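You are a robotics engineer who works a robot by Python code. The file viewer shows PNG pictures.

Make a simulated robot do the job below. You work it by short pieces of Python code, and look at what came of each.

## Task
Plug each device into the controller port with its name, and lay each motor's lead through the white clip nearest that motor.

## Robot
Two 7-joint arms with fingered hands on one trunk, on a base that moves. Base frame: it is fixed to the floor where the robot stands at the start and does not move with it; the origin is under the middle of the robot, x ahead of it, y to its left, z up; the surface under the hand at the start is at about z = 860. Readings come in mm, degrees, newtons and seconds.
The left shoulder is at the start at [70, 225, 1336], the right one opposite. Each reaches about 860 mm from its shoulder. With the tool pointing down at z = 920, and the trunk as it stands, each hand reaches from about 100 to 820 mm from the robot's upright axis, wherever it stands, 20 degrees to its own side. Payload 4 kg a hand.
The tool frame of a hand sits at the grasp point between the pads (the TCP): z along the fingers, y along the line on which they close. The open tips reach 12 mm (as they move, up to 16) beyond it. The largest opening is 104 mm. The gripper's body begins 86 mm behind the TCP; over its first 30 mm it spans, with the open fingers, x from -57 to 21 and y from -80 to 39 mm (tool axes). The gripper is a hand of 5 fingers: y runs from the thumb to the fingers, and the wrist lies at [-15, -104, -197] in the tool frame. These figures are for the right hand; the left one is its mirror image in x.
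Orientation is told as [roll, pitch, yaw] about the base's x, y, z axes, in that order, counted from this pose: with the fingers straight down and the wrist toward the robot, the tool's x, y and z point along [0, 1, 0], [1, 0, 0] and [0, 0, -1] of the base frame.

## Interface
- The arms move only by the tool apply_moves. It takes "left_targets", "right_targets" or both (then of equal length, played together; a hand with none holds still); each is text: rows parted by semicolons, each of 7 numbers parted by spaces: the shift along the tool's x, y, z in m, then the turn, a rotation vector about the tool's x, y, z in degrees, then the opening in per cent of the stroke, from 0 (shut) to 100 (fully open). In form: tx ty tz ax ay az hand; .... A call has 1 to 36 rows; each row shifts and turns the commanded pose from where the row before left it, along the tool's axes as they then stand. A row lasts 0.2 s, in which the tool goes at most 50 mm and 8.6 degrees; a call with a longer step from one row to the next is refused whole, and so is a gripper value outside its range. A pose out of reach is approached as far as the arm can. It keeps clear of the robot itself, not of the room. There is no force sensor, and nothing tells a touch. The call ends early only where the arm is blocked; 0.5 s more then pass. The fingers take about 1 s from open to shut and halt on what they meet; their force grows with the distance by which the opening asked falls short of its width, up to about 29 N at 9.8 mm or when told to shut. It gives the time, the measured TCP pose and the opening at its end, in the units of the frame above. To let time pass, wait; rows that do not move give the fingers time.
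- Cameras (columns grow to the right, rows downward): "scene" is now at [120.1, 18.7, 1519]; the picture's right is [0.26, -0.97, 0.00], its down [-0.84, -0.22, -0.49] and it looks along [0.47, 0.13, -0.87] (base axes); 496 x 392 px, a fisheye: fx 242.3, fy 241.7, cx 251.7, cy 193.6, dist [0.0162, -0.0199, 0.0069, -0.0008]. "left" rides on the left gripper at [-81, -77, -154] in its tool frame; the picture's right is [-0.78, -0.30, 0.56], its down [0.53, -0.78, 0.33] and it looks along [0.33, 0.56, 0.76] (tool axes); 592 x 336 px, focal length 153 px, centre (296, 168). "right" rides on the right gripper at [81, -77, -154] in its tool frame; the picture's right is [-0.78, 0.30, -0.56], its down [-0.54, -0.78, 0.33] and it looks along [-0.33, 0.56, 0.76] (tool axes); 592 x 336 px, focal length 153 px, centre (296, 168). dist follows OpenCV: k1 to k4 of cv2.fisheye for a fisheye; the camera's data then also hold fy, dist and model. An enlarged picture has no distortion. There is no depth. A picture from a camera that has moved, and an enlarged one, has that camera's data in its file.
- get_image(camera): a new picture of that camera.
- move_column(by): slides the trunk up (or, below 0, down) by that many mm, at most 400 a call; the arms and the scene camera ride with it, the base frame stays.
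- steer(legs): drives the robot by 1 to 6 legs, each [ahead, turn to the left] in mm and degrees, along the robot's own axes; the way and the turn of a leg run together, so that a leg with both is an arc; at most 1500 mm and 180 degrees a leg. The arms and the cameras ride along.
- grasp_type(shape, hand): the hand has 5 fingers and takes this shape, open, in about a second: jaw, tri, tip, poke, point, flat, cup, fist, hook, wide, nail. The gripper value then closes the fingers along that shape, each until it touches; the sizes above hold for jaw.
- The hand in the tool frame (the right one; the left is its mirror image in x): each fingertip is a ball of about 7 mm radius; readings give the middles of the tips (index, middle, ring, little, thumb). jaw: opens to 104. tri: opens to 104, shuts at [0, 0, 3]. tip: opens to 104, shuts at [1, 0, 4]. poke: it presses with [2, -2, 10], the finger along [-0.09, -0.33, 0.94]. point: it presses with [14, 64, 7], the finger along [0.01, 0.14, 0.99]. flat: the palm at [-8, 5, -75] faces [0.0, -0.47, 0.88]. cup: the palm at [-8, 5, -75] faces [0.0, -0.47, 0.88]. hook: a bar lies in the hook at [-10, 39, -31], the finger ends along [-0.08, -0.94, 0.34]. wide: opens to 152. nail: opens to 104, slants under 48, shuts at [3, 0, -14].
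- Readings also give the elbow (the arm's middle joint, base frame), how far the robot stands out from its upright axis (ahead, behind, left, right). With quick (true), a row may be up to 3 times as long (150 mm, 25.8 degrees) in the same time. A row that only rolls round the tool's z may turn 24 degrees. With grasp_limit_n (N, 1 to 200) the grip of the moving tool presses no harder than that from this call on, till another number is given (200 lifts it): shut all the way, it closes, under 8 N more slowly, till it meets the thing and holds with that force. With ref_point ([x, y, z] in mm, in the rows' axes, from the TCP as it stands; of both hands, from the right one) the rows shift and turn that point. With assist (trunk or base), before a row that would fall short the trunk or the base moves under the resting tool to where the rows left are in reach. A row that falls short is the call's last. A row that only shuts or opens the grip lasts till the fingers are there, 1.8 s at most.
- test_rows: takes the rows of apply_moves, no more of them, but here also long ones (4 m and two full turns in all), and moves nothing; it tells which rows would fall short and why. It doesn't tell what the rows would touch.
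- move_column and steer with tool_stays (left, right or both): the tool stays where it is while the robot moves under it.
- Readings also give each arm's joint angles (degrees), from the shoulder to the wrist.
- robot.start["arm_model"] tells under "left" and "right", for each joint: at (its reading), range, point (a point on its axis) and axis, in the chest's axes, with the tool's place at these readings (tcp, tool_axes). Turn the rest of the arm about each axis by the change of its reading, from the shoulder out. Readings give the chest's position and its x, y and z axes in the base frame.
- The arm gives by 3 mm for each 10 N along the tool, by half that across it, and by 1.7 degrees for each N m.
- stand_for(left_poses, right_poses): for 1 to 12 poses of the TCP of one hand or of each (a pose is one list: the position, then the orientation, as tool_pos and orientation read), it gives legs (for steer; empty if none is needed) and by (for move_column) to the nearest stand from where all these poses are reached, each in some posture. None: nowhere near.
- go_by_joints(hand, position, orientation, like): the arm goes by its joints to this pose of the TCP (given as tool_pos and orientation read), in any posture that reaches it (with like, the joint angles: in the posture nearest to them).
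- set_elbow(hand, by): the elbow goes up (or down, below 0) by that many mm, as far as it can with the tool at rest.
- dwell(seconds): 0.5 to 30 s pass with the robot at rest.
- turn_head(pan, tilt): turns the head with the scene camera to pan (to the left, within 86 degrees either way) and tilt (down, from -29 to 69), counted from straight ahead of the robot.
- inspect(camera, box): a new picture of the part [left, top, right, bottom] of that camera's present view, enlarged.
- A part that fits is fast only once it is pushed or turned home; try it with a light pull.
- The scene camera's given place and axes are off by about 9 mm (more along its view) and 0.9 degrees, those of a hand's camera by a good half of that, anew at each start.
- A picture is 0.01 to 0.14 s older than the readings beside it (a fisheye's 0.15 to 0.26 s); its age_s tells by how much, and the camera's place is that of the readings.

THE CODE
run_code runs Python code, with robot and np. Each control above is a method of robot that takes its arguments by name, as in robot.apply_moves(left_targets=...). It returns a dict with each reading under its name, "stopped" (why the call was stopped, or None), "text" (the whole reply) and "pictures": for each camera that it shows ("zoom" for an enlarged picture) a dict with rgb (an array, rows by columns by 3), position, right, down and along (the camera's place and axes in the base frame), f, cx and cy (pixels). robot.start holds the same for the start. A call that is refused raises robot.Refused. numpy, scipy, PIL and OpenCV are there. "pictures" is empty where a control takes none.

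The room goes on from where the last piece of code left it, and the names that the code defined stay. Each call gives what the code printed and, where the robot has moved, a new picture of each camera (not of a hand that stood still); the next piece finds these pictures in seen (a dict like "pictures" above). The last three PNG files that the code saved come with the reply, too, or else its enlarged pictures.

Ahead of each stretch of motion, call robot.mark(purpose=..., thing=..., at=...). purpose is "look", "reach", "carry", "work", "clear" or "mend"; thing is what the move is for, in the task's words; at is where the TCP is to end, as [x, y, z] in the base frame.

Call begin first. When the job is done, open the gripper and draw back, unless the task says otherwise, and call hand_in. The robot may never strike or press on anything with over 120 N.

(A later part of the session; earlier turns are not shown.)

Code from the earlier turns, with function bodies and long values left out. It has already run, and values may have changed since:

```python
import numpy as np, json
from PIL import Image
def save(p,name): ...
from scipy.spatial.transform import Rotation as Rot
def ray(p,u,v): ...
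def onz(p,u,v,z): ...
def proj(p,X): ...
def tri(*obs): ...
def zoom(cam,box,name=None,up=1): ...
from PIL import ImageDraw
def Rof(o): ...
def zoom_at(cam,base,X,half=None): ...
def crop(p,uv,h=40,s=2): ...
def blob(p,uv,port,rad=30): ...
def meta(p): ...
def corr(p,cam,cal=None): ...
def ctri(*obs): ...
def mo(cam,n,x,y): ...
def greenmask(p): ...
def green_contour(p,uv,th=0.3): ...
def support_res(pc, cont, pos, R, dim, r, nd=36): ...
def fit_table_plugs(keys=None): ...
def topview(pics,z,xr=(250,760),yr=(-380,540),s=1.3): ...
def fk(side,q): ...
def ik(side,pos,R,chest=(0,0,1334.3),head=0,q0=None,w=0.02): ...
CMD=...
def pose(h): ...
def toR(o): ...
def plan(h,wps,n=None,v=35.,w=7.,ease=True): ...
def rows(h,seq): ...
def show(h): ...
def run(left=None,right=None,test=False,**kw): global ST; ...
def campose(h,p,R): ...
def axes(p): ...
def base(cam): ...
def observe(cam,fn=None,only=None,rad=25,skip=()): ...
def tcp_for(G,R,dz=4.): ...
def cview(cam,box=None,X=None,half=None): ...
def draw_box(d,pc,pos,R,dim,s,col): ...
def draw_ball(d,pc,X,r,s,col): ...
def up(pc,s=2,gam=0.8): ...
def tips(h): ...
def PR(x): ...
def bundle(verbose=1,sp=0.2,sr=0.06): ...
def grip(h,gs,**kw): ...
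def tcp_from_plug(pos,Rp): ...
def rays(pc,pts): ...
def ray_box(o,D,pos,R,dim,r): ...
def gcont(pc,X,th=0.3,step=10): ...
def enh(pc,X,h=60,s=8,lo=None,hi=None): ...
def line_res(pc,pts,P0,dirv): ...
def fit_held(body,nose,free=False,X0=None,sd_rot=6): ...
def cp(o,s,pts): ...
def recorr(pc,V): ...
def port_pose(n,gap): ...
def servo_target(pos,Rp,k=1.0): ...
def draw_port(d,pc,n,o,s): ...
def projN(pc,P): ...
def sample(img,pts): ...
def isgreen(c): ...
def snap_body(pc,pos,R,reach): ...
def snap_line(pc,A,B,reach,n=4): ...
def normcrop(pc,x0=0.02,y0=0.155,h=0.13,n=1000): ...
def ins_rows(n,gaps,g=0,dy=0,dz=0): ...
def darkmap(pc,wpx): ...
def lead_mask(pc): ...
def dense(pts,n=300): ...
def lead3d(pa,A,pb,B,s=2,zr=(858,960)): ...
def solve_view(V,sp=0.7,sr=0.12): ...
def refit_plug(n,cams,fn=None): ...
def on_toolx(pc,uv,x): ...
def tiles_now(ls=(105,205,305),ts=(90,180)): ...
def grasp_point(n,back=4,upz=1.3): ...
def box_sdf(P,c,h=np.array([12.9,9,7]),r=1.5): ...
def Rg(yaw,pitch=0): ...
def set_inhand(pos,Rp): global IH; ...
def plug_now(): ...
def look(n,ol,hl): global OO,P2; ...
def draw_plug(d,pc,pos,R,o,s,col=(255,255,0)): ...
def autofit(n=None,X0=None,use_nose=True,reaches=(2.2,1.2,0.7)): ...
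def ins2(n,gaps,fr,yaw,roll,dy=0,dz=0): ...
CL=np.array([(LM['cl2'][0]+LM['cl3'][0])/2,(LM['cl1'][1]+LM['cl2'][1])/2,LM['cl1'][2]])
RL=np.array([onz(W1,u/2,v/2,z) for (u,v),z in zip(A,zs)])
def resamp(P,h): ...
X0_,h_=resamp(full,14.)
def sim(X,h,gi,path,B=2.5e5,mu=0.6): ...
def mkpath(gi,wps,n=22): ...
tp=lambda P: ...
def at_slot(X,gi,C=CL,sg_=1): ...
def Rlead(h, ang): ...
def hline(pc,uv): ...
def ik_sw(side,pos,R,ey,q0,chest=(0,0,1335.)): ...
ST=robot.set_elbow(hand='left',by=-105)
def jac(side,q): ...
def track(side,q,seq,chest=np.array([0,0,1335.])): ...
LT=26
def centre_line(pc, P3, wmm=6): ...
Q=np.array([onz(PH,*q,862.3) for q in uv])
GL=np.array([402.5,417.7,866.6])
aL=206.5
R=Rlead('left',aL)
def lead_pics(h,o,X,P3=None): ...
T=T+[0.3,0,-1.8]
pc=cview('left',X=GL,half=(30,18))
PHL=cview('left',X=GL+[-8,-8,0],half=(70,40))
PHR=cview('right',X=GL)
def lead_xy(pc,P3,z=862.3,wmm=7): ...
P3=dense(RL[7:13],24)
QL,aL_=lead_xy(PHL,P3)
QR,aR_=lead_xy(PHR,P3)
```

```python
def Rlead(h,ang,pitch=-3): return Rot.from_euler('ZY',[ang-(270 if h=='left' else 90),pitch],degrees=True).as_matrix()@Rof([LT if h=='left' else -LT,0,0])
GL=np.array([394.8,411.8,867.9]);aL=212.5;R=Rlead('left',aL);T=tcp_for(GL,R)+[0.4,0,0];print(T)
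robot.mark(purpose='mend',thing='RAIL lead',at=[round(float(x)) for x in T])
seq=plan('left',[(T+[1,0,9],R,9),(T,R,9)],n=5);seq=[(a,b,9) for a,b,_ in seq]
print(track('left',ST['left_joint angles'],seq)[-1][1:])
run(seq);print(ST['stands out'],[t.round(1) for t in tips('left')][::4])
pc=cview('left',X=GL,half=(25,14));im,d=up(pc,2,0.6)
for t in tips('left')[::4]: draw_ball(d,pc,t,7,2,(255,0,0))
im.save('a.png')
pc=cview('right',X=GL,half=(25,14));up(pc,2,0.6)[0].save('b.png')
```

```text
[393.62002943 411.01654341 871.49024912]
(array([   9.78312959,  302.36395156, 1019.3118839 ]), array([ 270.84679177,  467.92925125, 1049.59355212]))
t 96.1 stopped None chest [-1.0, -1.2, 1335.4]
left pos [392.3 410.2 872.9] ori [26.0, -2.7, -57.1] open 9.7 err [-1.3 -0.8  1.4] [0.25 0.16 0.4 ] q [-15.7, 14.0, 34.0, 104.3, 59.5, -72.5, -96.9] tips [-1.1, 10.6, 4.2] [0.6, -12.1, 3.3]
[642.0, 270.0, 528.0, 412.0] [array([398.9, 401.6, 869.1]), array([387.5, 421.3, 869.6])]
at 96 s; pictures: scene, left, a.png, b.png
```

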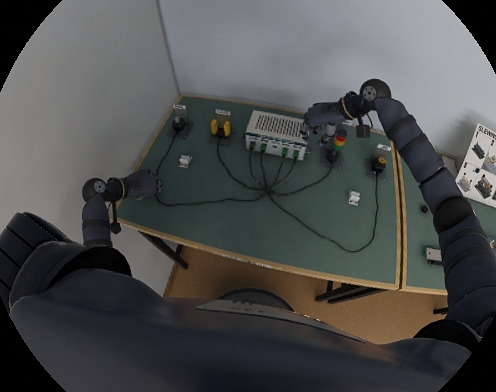

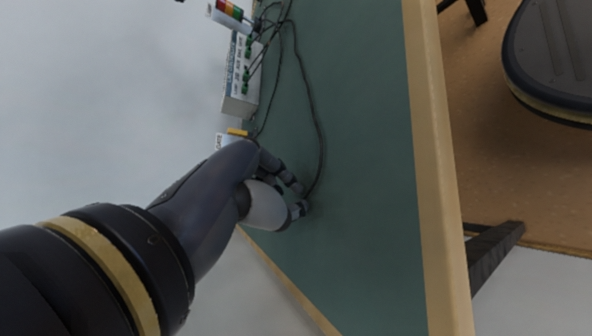

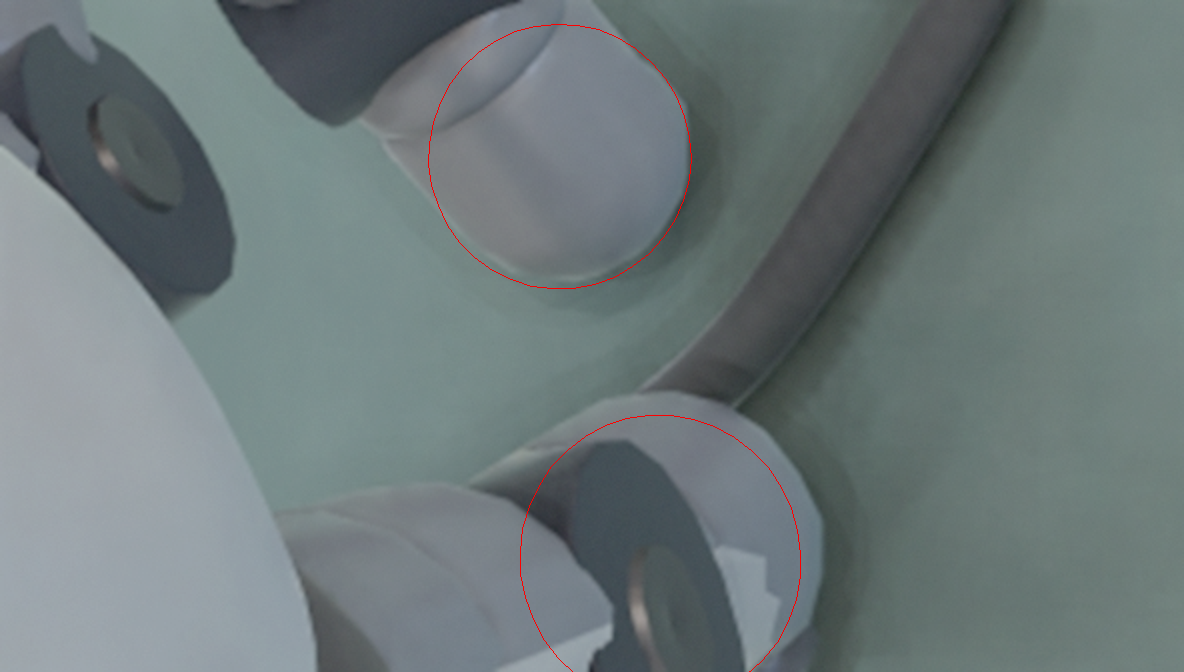

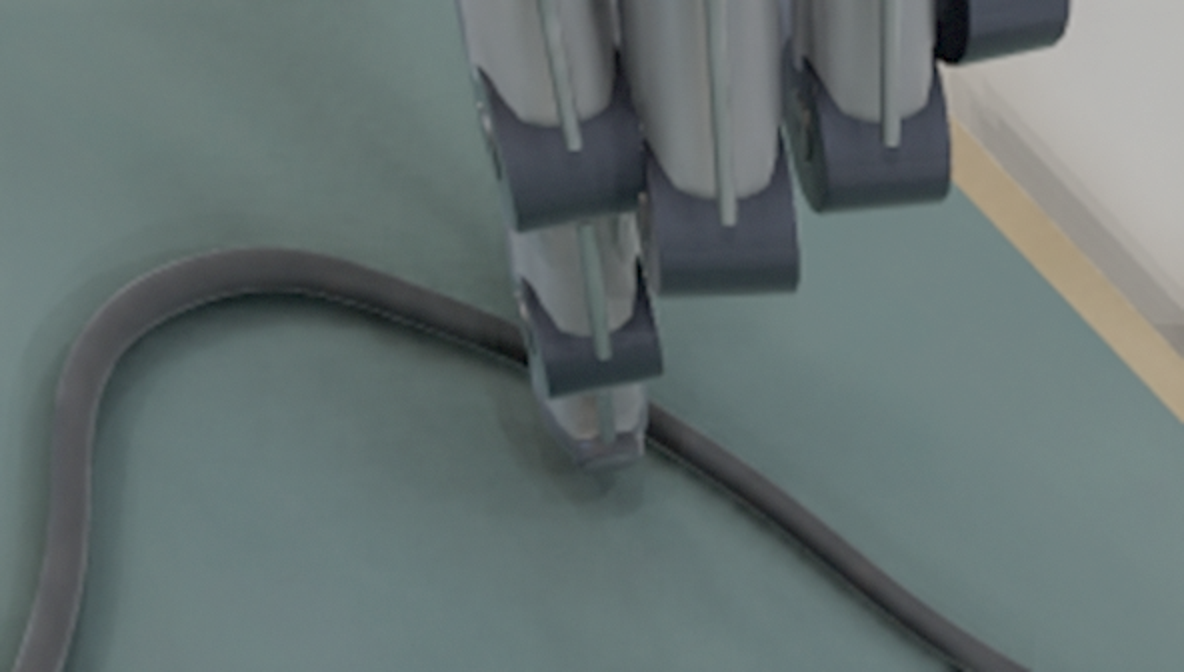

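```python
grip('left',[0],grasp_limit_n=12)
print([t.round(1) for t in tips('left')][::4])
pc=cview('left',X=GL,half=(25,14));im,d=up(pc,2,0.6)
for t in tips('left')[::4]: draw_ball(d,pc,t,7,2,(255,0,0))
im.save('a.png')
pc=cview('right',X=GL,half=(25,14));im,d=up(pc,2,0.6)
for t in tips('left')[::4]: draw_ball(d,pc,t,7,2,(255,0,0))
im.save('b.png')
```

```text
t 97.2 stopped None chest [-0.5, -0.5, 1335.8]
left pos [391.  412.5 873. ] ori [26.0, -2.6, -57.1] open 0.0 err [-2.6  1.5  1.5] [0.34 0.22 0.4 ] q [-15.8, 14.0, 34.1, 104.6, 59.5, -72.6, -96.8] tips [-2.2, 3.1, 4.2] [2.9, -6.7, 3.9]
[array([392.7, 409.6, 868.4]), array([391. , 420.4, 870.5])]
at 97 s; pictures: scene, left, a.png, b.png
```

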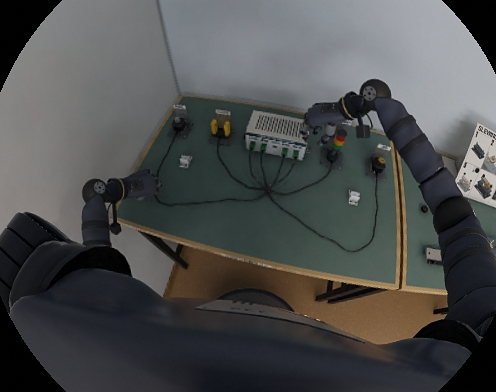

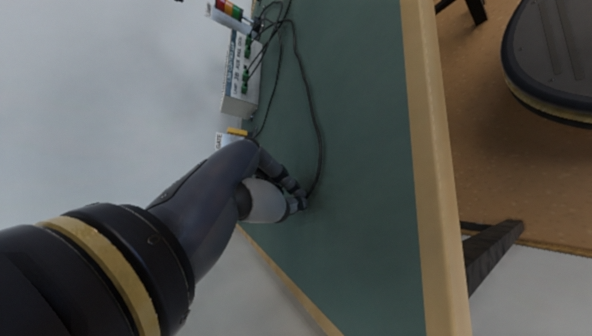

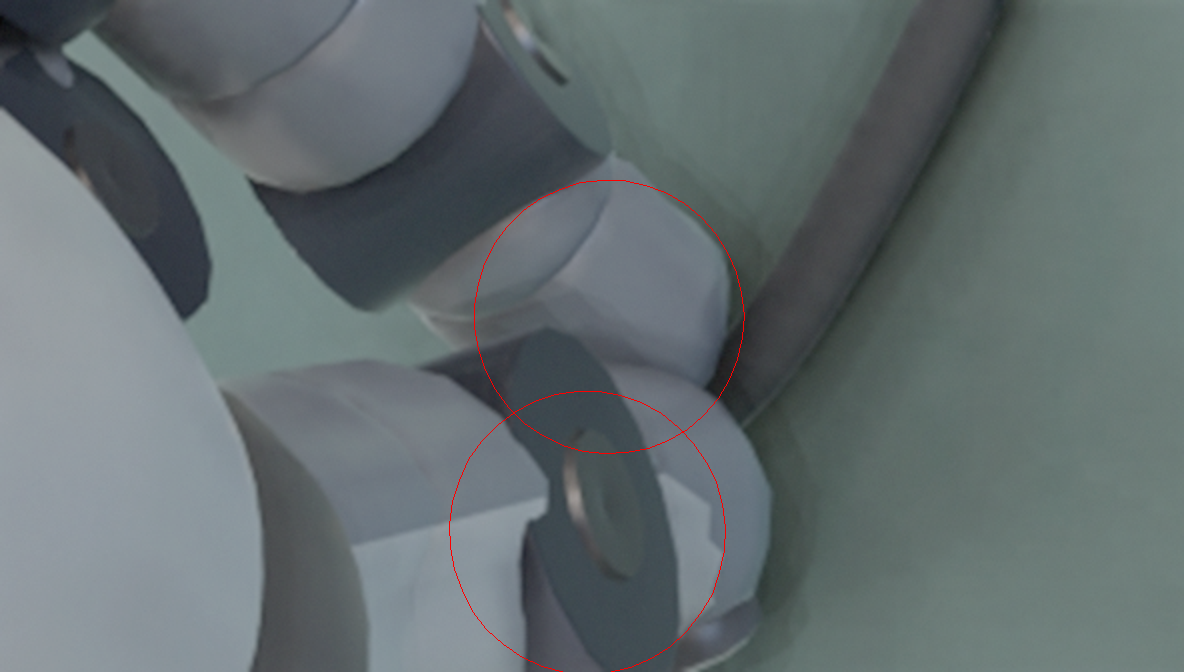

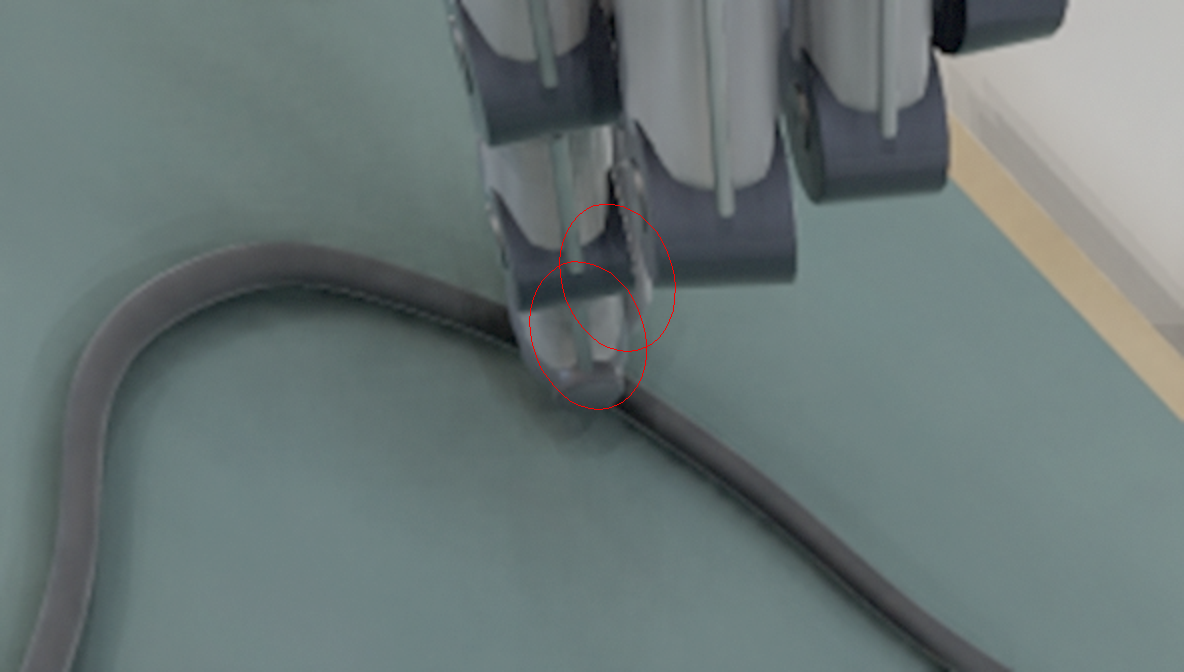

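```python
robot.mark(purpose='carry',thing='RAIL lead',at=[535,318,874])
run([(T+[0,0,2],R,0),(T+[0,0,5],R,0),(T+[0,0,10],R,0)])
print([t.round(1) for t in tips('left')][::4])
pc=cview('left',X=GL+[0,0,8],half=(35,20));im,d=up(pc,2,0.6);im.save('a.png')
pc=cview('right',X=GL,half=(25,14));im,d=up(pc,2,0.6);im.save('b.png')
```

```text
t 98.3 stopped None chest [-0.2, -0.1, 1335.7]
left pos [392.7 411.7 879.1] ori [25.8, -3.0, -57.4] open 0.0 err [-0.9  0.7 -2.4] [-0.11  0.17  0.09] q [-15.7, 14.6, 34.2, 105.3, 60.3, -73.5, -96.1] tips [-3.0, -2.9, 1.9] [6.9, -1.4, 1.9]
[array([389.6, 413. , 875.9]), array([397.8, 416.7, 880.3])]
at 99 s; pictures: scene, left, a.png, b.png
```

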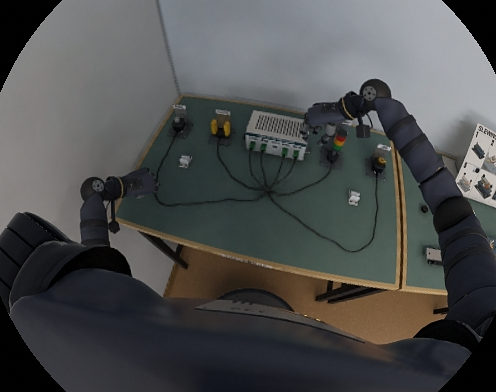

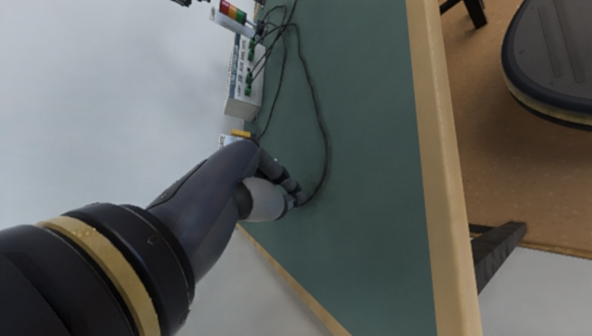

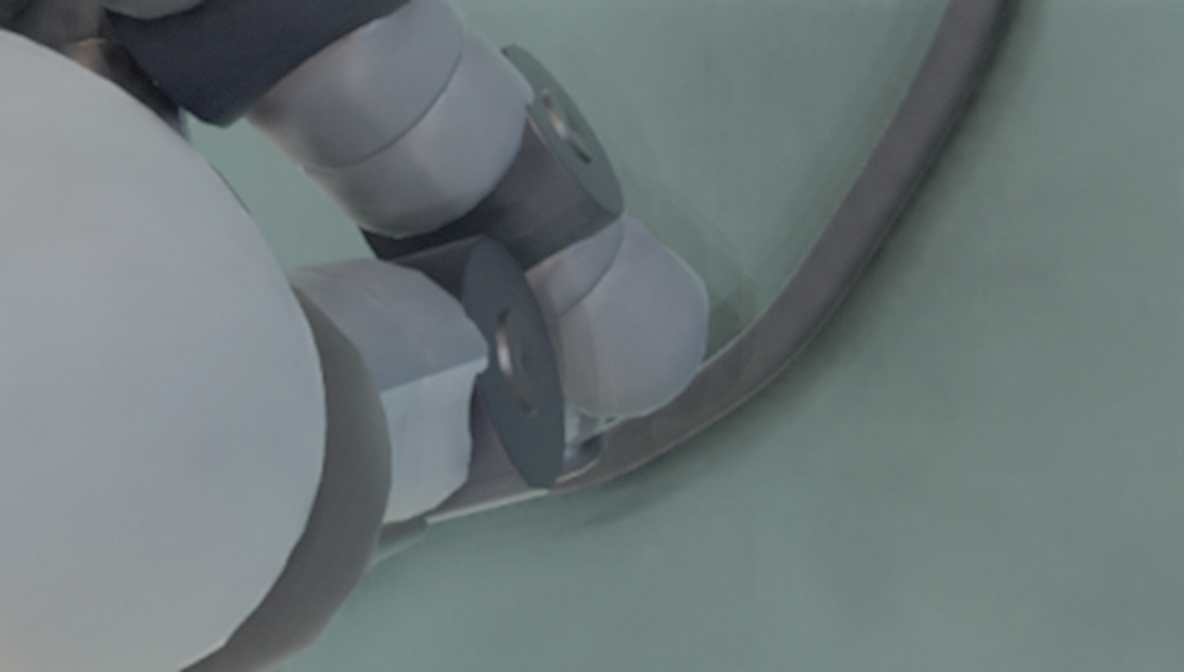

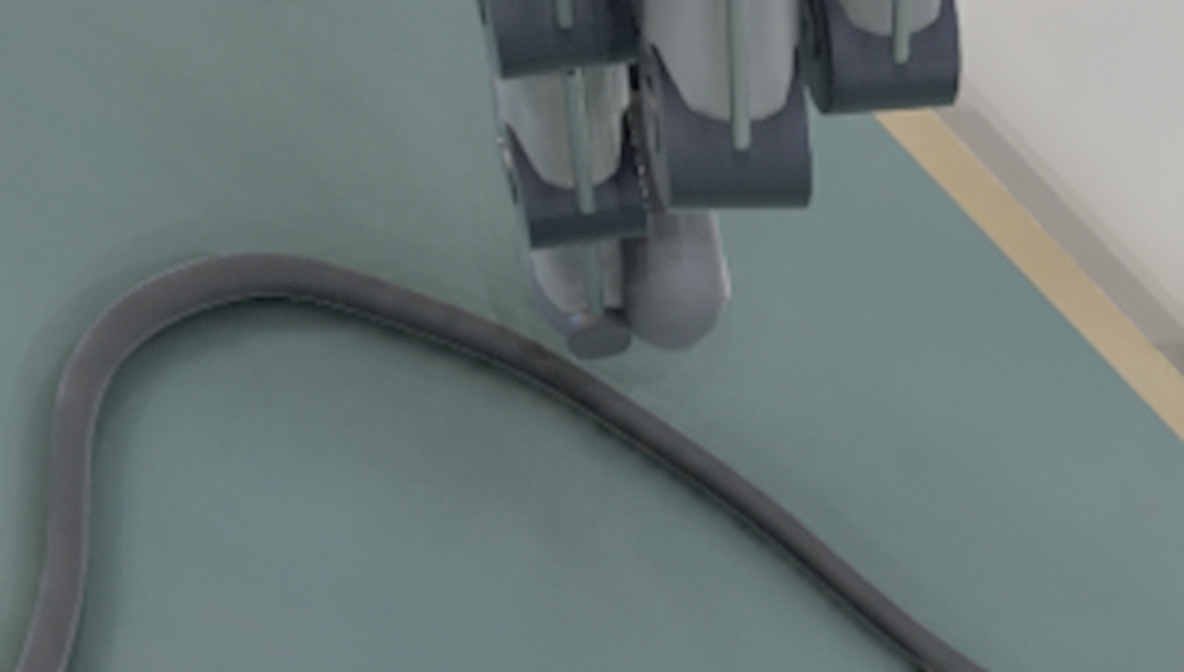

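```python
PHL=cview('left',X=GL+[-12,-14,0],half=(70,40));PHR=cview('right',X=GL)
QL,aL_=lead_xy(PHL,P3);QR,aR_=lead_xy(PHR,P3)
print(np.c_[QL[:,:2],aL_,QR[:,:2],aR_][9:20].round(1))
im=Image.new('RGB',(1100,800),(255,255,255));d=ImageDraw.Draw(im)
d.line([tp(p) for p in X0_],fill=(0,0,0))
for dx in (-4.7,4.7): d.line([tp(CL+[dx,15,0]),tp(CL+[dx,-15,0])],fill=(0,0,0),width=2)
gi=19;P0=(X0_[gi]+X0_[gi+1])/2;dd=X0_[gi+1]-X0_[gi];print(P0,np.degrees(np.arctan2(dd[1],dd[0]))%360)
cols=[(255,0,0),(0,150,0),(0,0,255),(200,0,200),(200,150,0)]
for (xx,yy,zz,hd),col in zip(((535,325,906,250),(533,305,915,255),(533,285,925,262),(533,270,930,268),(528,255,935,268)),cols):
    for B,mu in ((2.5e5,0.6),(1.2e5,0.9),(5e5,0.5)):
        X=sim(X0_,h_,gi,mkpath(gi,[[P0[0]+4,P0[1]-3,885,222],[475,yy+30,zz+8,240],[xx,yy,zz,hd]]),B,mu)
        if B==2.5e5: d.line([tp(p) for p in X],fill=col)
        Y=dense(X[gi-11:gi+1],200);print(xx,yy,hd,B,[(round(float(Y[np.abs(Y[:,1]-CL[1]-y).argmin(),0]-CL[0]),1),round(float(Y[np.abs(Y[:,1]-CL[1]-y).argmin(),2]))) for y in (15,0,-15)])
im.save('a.png')
```

```text
[[400.5 416.9 199.  401.  413.5 201.1]
 [396.3 414.4 209.5 396.5 412.2 173.8]
 [391.4 411.8 213.4 391.4 414.6 212.5]
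 [387.4 408.5 220.9 388.  406.7 233.6]
 [383.7 405.1 224.3 383.8 404.3 218.9]
 [380.2 401.5 225.8 380.2 400.5 228.5]
 [376.6 397.8 228.5 376.9 396.4 228. ]
 [373.4 393.8 232.4 373.3 392.8 224.7]
 [370.2 389.5 239.5 369.9 389.5 237. ]
 [368.2 384.9 246.1 367.7 384.2 245.2]
 [366.2 380.5 253.7 365.7 380.5 251.6]]
[386.35775001 406.98971757 862.3       ] 219.51306881335427
535 325 250 250000.0 [(-1.9, 891), (3.3, 898), (5.3, 904)]
535 325 250 120000.0 [(-6.6, 884), (1.3, 894), (4.6, 903)]
535 325 250 500000.0 [(0.3, 895), (4.3, 901), (5.6, 904)]
533 305 255 250000.0 [(-7.9, 886), (-3.4, 895), (0.5, 904)]
533 305 255 120000.0 [(-9.0, 879), (-4.4, 889), (0.1, 900)]
533 305 255 500000.0 [(-7.6, 892), (-3.2, 900), (0.6, 907)]
533 285 262 250000.0 [(-7.4, 879), (-6.8, 888), (-4.4, 899)]
533 285 262 120000.0 [(-4.4, 874), (-3.9, 882), (-2.3, 893)]
533 285 262 500000.0 [(-7.7, 885), (-7.0, 895), (-4.5, 904)]
533 270 268 250000.0 [(-0.8, 873), (-3.5, 881), (-4.2, 891)]
533 270 268 120000.0 [(1.4, 869), (-0.8, 875), (-1.6, 884)]
533 270 268 500000.0 [(-0.8, 878), (-4.0, 888), (-4.6, 898)]
528 255 268 250000.0 [(13.9, 868), (7.8, 874), (3.0, 883)]
528 255 268 120000.0 [(14.3, 865), (9.0, 870), (4.9, 877)]
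528 255 268 500000.0 [(9.4, 879), (3.6, 887), (-0.3, 895)]
at 99 s; pictures: a.png
```

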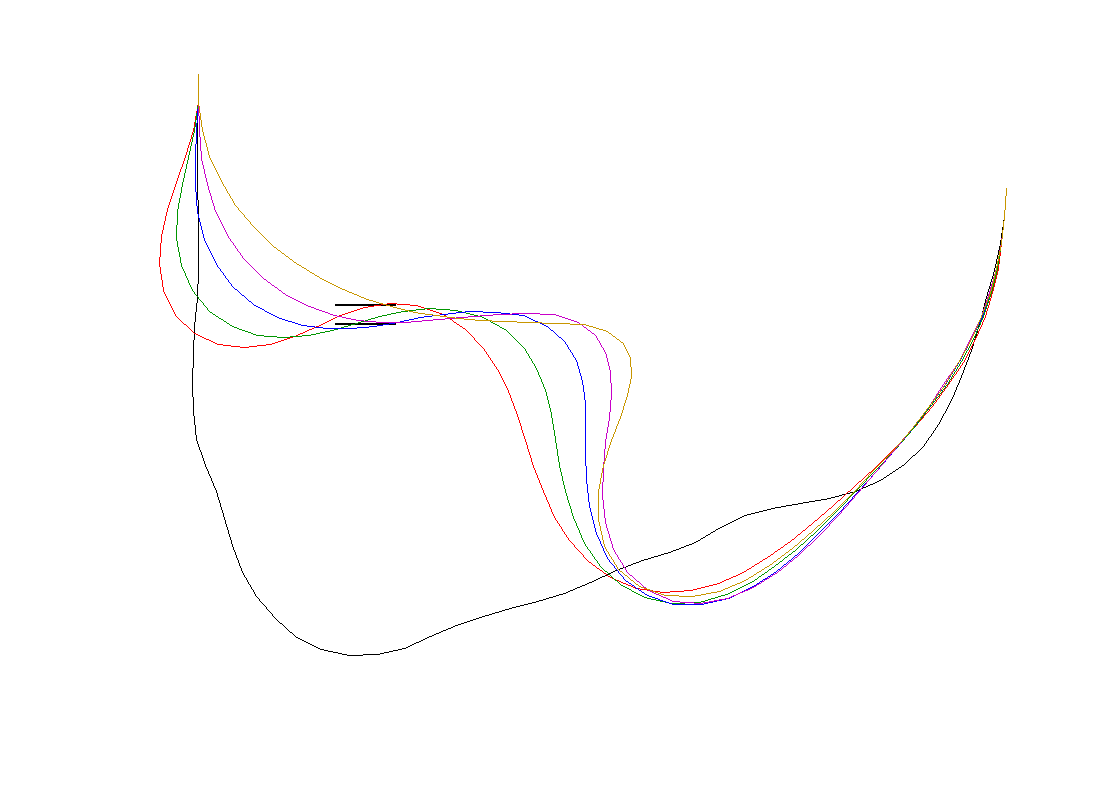

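```python
import inspect as _i
print(ST['text'])
from PIL import Image
for c,n in zip(['scene','left','right'],'abc'):
    p=robot.get_image(camera=c)['pictures'][c]
    Image.fromarray(p['rgb']).resize((p['rgb'].shape[1]*2,p['rgb'].shape[0]*2),Image.LANCZOS).save(n+'.png')
```

```text
time: 98.3
left_tool_pos: [392.7, 411.7, 879.1]
left_orientation: [25.8, -3.0, -57.4]
left_opening: 0.0
left_shape: tip
left_fingertips: [[-3.0, -2.9, 1.9], [8.8, -2.9, -56.1], [25.2, -6.1, -62.5], [35.7, -7.0, -68.7], [6.9, -1.4, 1.9]]
left_joint angles: [-15.7, 14.6, 34.2, 105.3, 60.3, -73.5, -96.1]
left_elbow: [2.5, 317.8, 1024.6]
right_tool_pos: [584.5, -37.9, 1022.4]
right_orientation: [-3.2, 0.3, 86.2]
right_opening: 18.5
right_shape: tip
right_fingertips: [[0.6, 17.0, 3.9], [-8.2, -4.1, -46.5], [-24.8, -6.8, -56.1], [-36.1, -8.4, -61.7], [-0.4, -17.6, 2.5]]
right_joint angles: [57.4, 21.4, -55.5, 75.3, 79.2, -72.3, -47.8]
right_elbow: [341.4, -333.2, 1175.5]
left joints allow a turn about the tool's z of: [220.0, -50.0]
trunk travel left (down, up): [-831.0, 109.0]
robot x, y, heading: [1.3, -2.6, -0.2]
stands out: [643.0, 270.0, 531.0, 411.0]
chest position: [-0.2, -0.1, 1335.7]
chest axes: [[1.0, -0.0014, -0.0001], [0.0014, 1.0, 0.0], [0.0001, 0.0, 1.0]]
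head pan, tilt: [14.8, 60.6]
at 99 s; pictures: a.png, b.png, c.png
```

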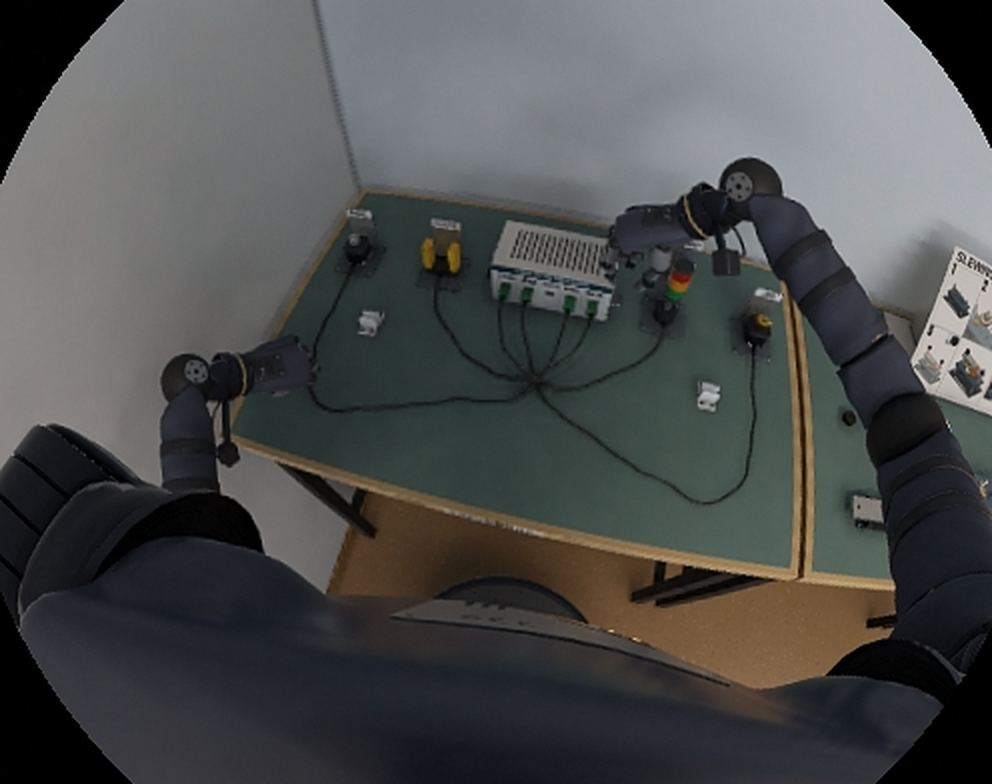

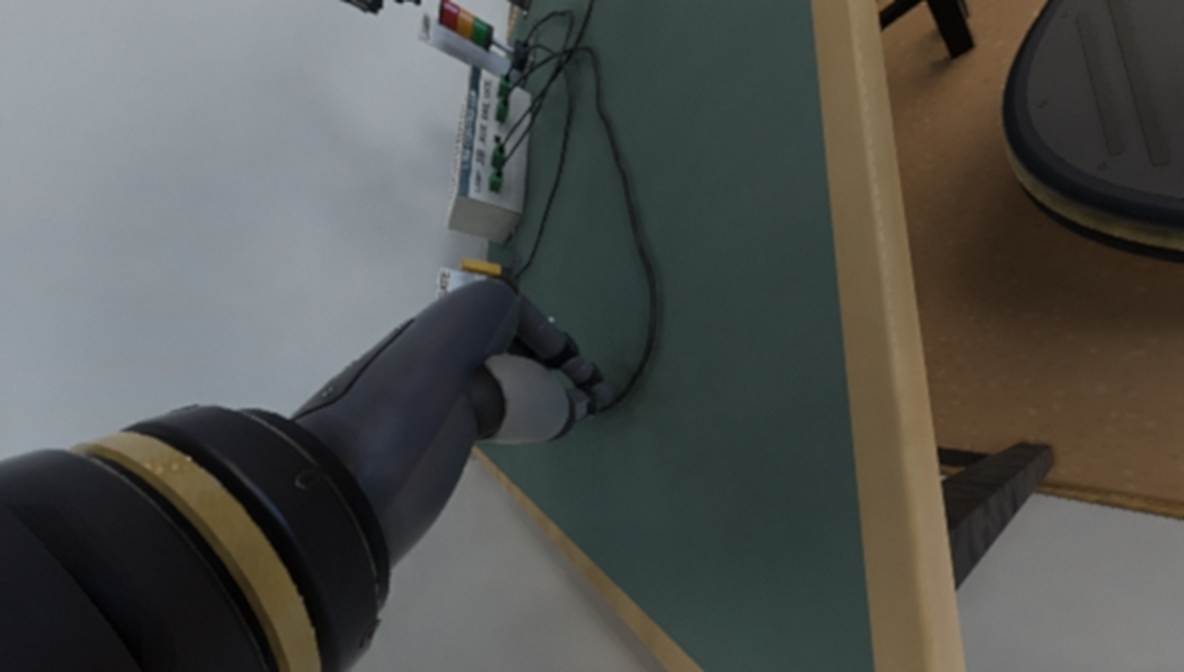

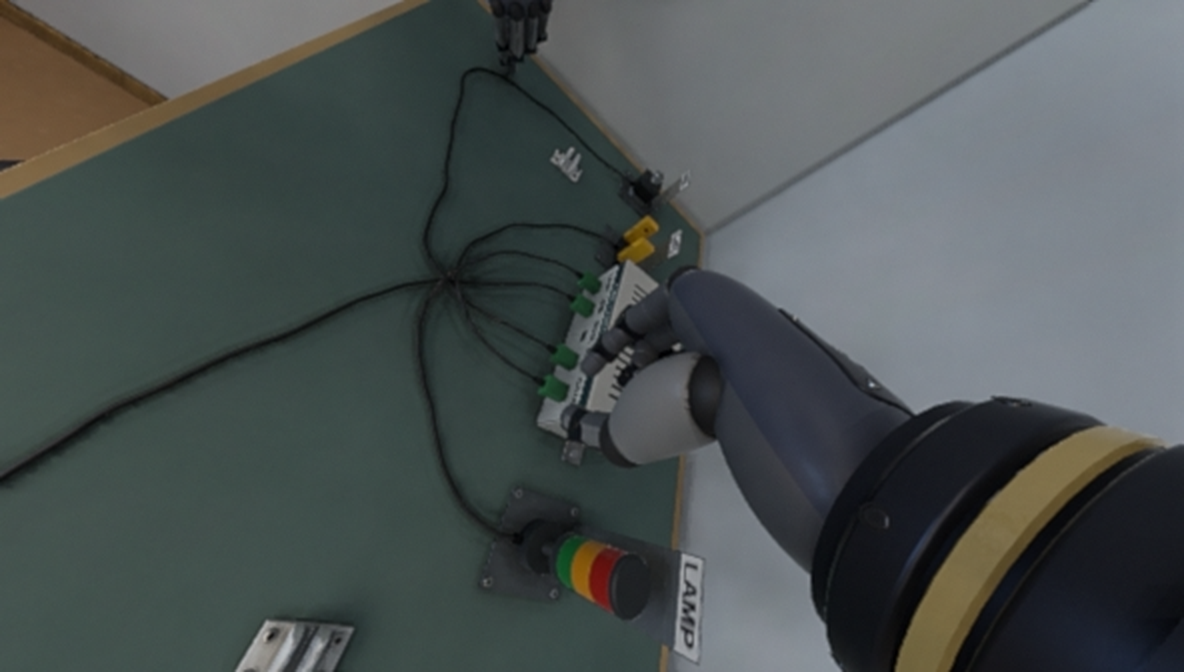

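```python
LT=0
Rp=Rlead('left',225,pitch=-1.5)
G=np.array([383.7,405.1,867.2])
Pp=tcp_for(G,Rp)
print(Pp,CMD['left'][0],CMD['left'][2])
seq=plan('left',[(Pp+[0,0,16],Rp,9),(Pp+[0,0,12],Rp,9)],v=20,w=6)
out=track('left',ST['left_joint angles'],seq)
for (q,e,w),s in zip(out,seq): print(np.round(s[0],1),np.round(q),np.round(e),np.round(w))
run(left=seq,test=True)
print(robot.start['arm_model']['left'])
```

```text
[383.62596041 405.17403959 871.1986293 ] [393.62002943 411.01654341 881.49024912] 0
[391.8 410.  883. ] [-15.  15.  34. 106.  59. -75. -92.] [   4.  322. 1026.] [ 274.  469. 1064.]
[389.7 408.7 884.6] [-14.  16.  34. 106.  59. -77. -88.] [   9.  325. 1026.] [ 279.  471. 1069.]
[387.6 407.5 885.8] [-13.  17.  34. 105.  58. -80. -84.] [  15.  329. 1026.] [ 286.  474. 1073.]
[385.9 406.5 886.6] [-12.  17.  34. 104.  58. -83. -79.] [  22.  334. 1027.] [ 293.  478. 1077.]
[384.6 405.8 887. ] [-10.  18.  33. 103.  58. -85. -75.] [  30.  338. 1027.] [ 300.  483. 1080.]
[383.9 405.3 887.2] [ -9.  19.  33. 101.  58. -87. -72.] [  39.  342. 1028.] [ 308.  487. 1081.]
[383.6 405.2 887.2] [ -8.  20.  33. 100.  57. -89. -69.] [  46.  346. 1028.] [ 315.  492. 1082.]
[383.6 405.2 883.2] [ -7.  20.  33.  99.  57. -89. -68.] [  48.  346. 1028.] [ 317.  493. 1078.]
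every row is in reach
left fingertips at the last pose, as now bent (base frame): [[380.0, 403.0, 880.0], [386.0, 414.0, 939.0], [395.0, 428.0, 945.0], [403.0, 436.0, 950.0], [386.0, 410.0, 880.0]]
{'at': [19.54, 52.39, 4.04, 121.11, 51.09, -95.19, 21.98], 'range': [[-66.0, 170.0], [-23.0, 147.0], [-147.0, 147.0], [2.0, 144.0], [-164.0, 164.0], [-115.0, 115.0], [-172.0, 172.0]], 'point': [[69.8, 154.8, 0.1], [69.8, 224.8, 0.1], [90.0, 303.3, -56.8], [155.6, 487.2, -181.9], [236.4, 464.2, -125.5], [380.4, 385.7, 6.9], [413.5, 385.7, -37.0]], 'axis': [[0.0, -1.0, -0.0001], [0.9423, 0.0, 0.3347], [-0.2042, -0.7923, 0.5749], [0.3309, -0.6086, -0.7212], [-0.6832, 0.3727, -0.6279], [-0.2987, -0.9274, -0.2253], [-0.6018, -0.0002, 0.7986]], 'slides': [False, False, False, False, False, False, False], 'tcp': [484.9, 370.7, -190.3], 'tool_axes': [[-0.0001, 1.0, 0.0001], [1.0, 0.0001, 0.0], [0.0, 0.0001, -1.0]]}
at 99 s; pictures: scene
```

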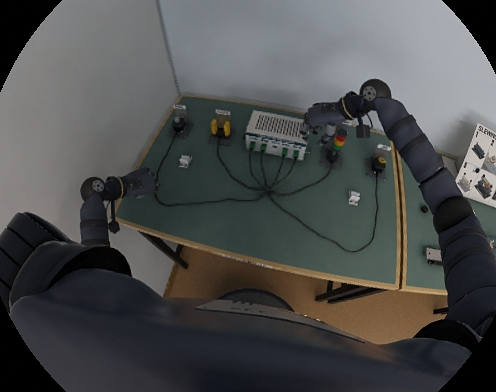

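```python
LT=4
Rp=Rlead('left',228,pitch=-1.5)
G=np.array([380.2,401.5,867.2])
Pp=tcp_for(G,Rp)
seq=plan('left',[(Pp+[3,2,15],Rot.from_matrix(Rp).as_matrix(),9),(Pp+[0.6,-0.5,6],Rp,9)],v=14,w=6)
out=track('left',ST['left_joint angles'],seq)
print(max(w[1] for q,e,w in out),max(e[1] for q,e,w in out),len(seq))
if max(w[1] for q,e,w in out)<480:
    robot.mark(purpose='mend',thing='RAIL motor lead',at=[float(x) for x in Pp])
    run(left=seq)
    print(ST['stands out'],np.round(tips('left'),1)[[0,4]],ST['left_fingertips'])
    lead_pics('left','right',G)
```

```text
476.94675160563787 329.5297742157427 8
t 100.6 stopped None chest [-0.2, 0.0, 1335.7]
left pos [380.7 399.7 876. ] ori [4.0, -1.2, -42.0] open 10.3 err [ 0.2 -1.2 -1.2] [ 0.2   0.22 -0.  ] q [-10.6, 16.3, 33.0, 103.0, 53.9, -84.1, -68.5] tips [-0.3, 11.8, 4.0] [-0.2, -11.7, 3.0]
[643.0, 270.0, 535.0, 411.0] [[389.5 391.7 872.2]
 [372.1 407.5 872.7]] [[-0.3, 11.8, 4.0], [9.2, -4.4, -46.8], [25.2, -7.4, -54.6], [35.8, -7.8, -62.3], [-0.2, -11.7, 3.0]]
at 101 s; pictures: scene, left, a.png, b.png
```

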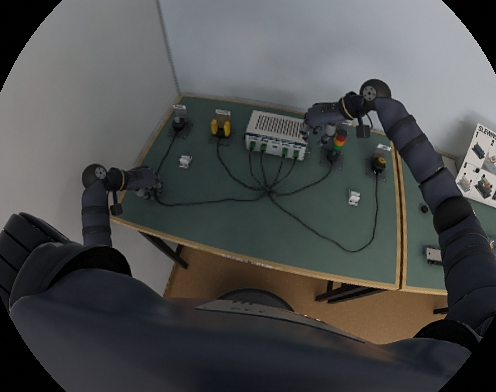

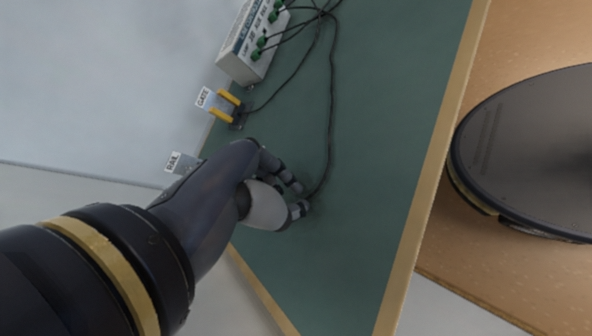

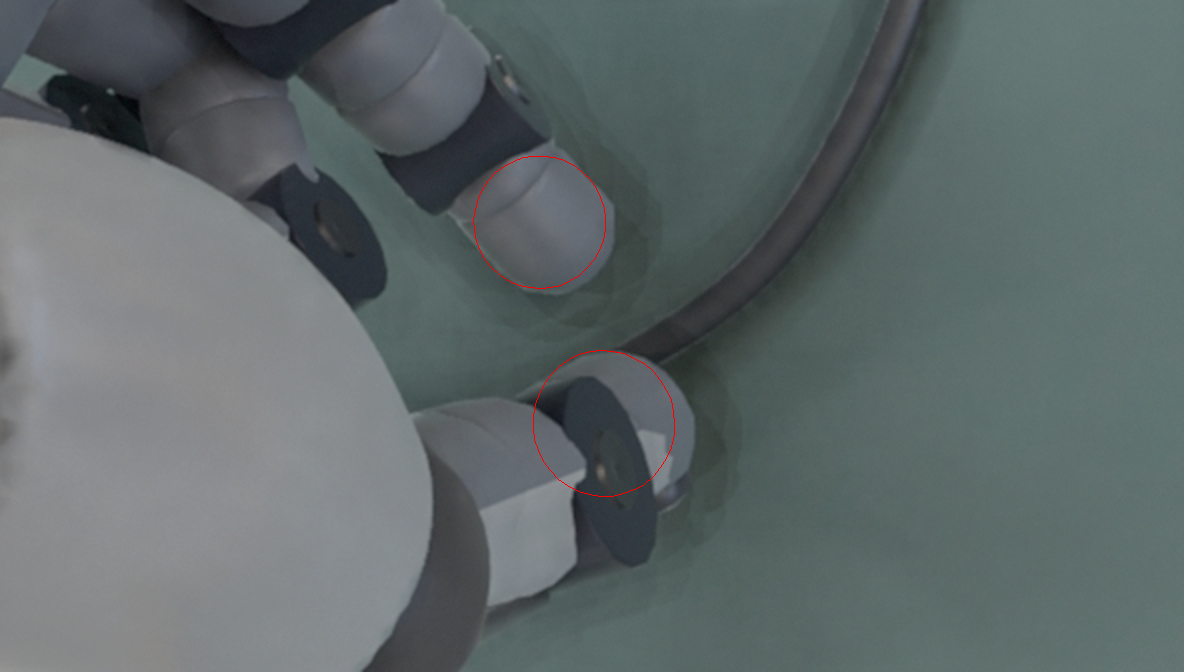

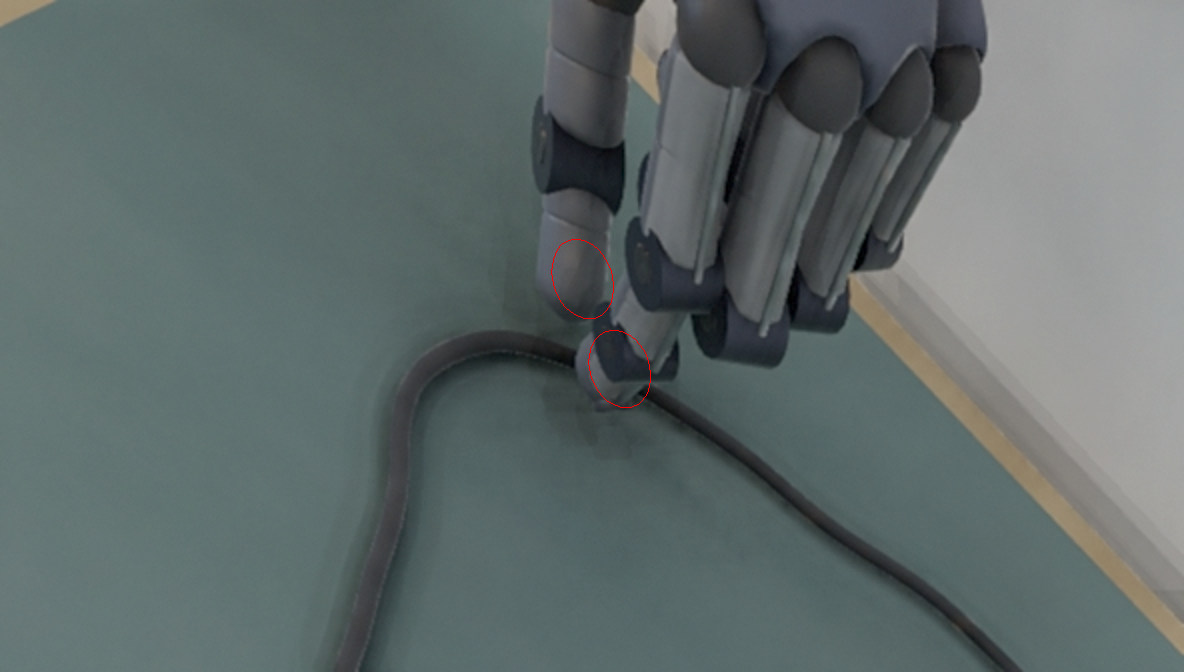

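```python
PL=np.array([[420,425,862.3],[396.3,414.4,862.3],[391.4,411.8,862.3],[387.4,408.5,862.3],[383.7,405.1,862.3],[380.2,401.5,862.3],[376.6,397.8,862.3],[373,393.5,862.3],[370,389.5,862.3],[367,384,862.3],[364.5,378,862.3],[363,372,862.3]])
pl=cview('left',X=G,half=None) if False else corr(zoom_at('left',corr(base('left'),'left'),G),'left')
pr=corr(zoom_at('right',corr(base('right'),'right'),G),'right')
for pc in (pl,pr):
    Q,hd=lead_xy(pc,PL,wmm=6);print(np.round(np.c_[Q[:,:2],hd],1))
for pc,fn in ((pl,'a.png'),(pr,'b.png')):
    im,d=up(pc,2,0.6)
    d.line([tuple(a) for a in projN(pc,PL)*2],fill=(255,255,0))
    for t in (tips('left')[0],tips('left')[4]):
        draw_ball(d,pc,t,7,2,(255,0,0))
        u=proj(pc,[t[0],t[1],860])*2;d.ellipse([u[0]-3,u[1]-3,u[0]+3,u[1]+3],outline=(0,255,255))
    im.save(fn)
```

```text
[[420.  425.  200. ]
 [395.2 416.  200.2]
 [389.4 413.7   nan]
 [  nan   nan 239.5]
 [384.1 404.8   nan]
 [377.4 403.2 219.5]
 [376.  398.1 240.2]
 [372.1 394.  232.1]
 [369.4 389.7 241.7]
 [366.8 384.1 248.7]
 [364.8 377.9 255.7]
 [363.7 371.9 259.1]]
[[420.3 421.5 199.1]
 [396.4 413.2   nan]
 [  nan   nan 242.3]
 [389.2 399.5   nan]
 [384.9 399.5 152.2]
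 [379.5 404.6 201.2]
 [377.  396.4 241.9]
 [373.2 392.8 232.8]
 [370.5 388.  238.6]
 [367.3 383.2 239.9]
 [364.6 377.8 250.4]
 [363.2 371.7 257.1]]
at 101 s; pictures: a.png, b.png
```

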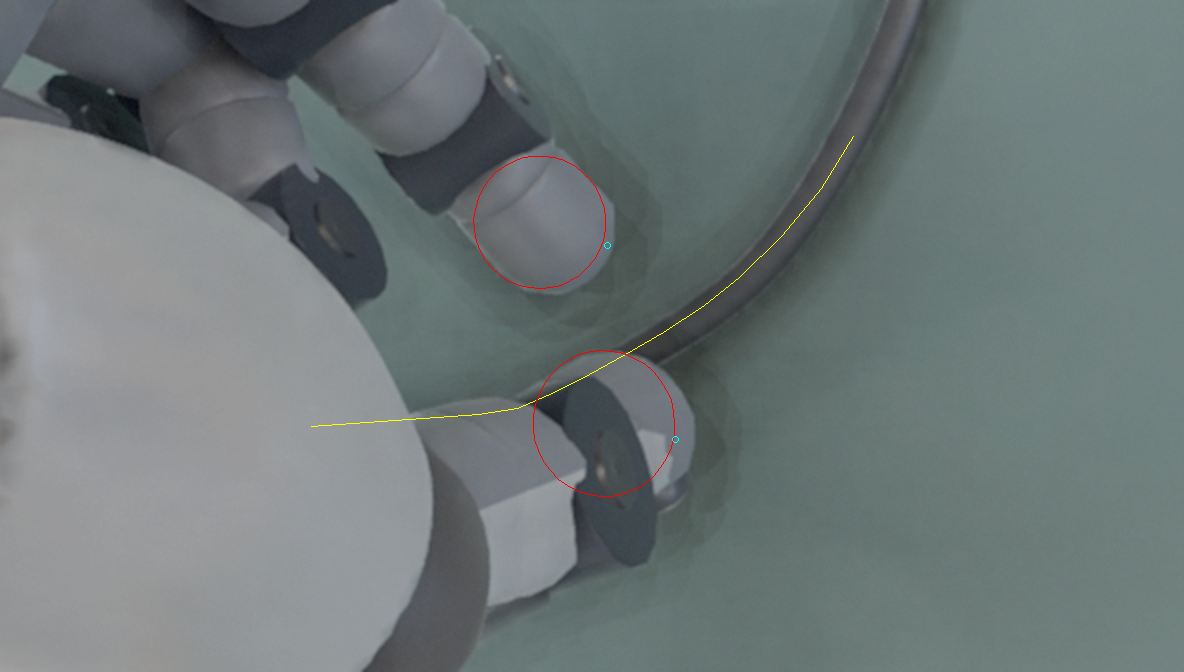

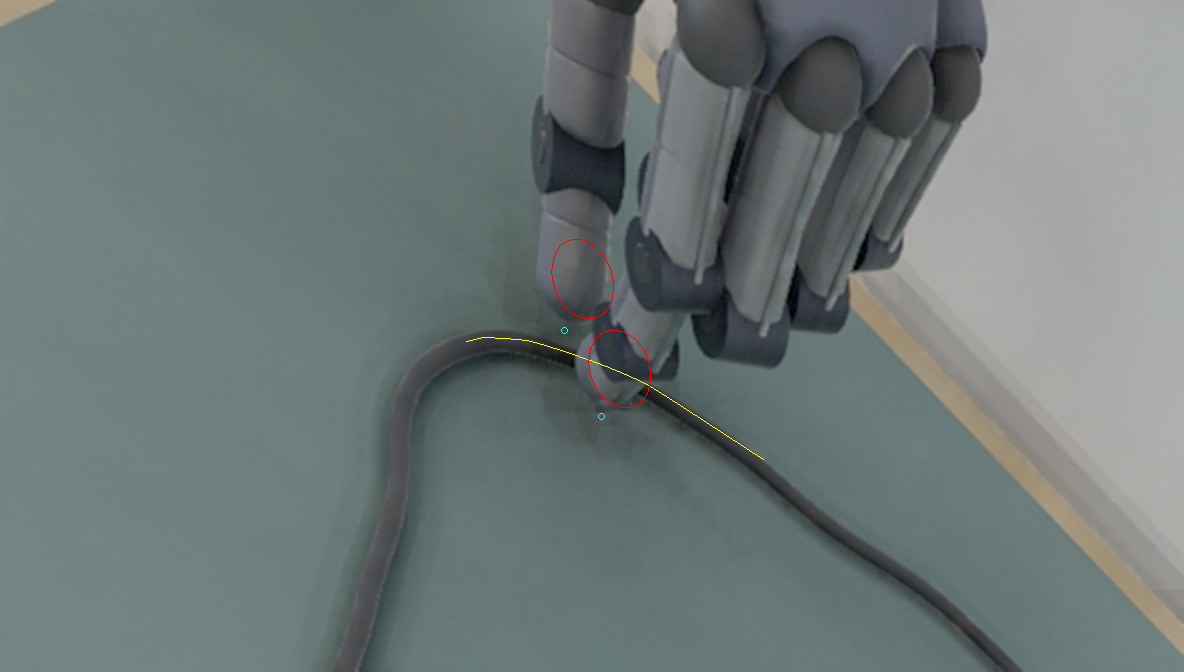

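```python
p0=CMD['left'][0].copy()
Pg=np.array([p0[0]-0.75,p0[1]+0.67,869.6])
run(left=[(np.array([Pg[0],Pg[1],873.5]),Rp,6.5),(np.array([Pg[0],Pg[1],871]),Rp,5),(Pg,Rp,4.5)])
print(np.round(tips('left'),1)[[0,4]],ST['left_fingertips'])
lead_pics('left','right',G)
```

```text
t 101.7 stopped None chest [-1.8, -1.0, 1335.6]
left pos [377.7 402.4 870.4] ori [4.1, -1.2, -42.0] open 6.3 err [-2.1  0.9  0.8] [0.28 0.16 0.  ] q [-10.3, 15.7, 33.6, 102.3, 53.5, -84.2, -69.6] tips [-2.0, 3.1, 3.0] [-0.2, -4.9, 0.7]
[[378.9 399.  867.3]
 [374.  405.6 869.6]] [[-2.0, 3.1, 3.0], [8.8, -3.9, -51.3], [25.1, -7.1, -59.0], [36.3, -8.4, -64.4], [-0.2, -4.9, 0.7]]
at 102 s; pictures: scene, left, a.png, b.png
```

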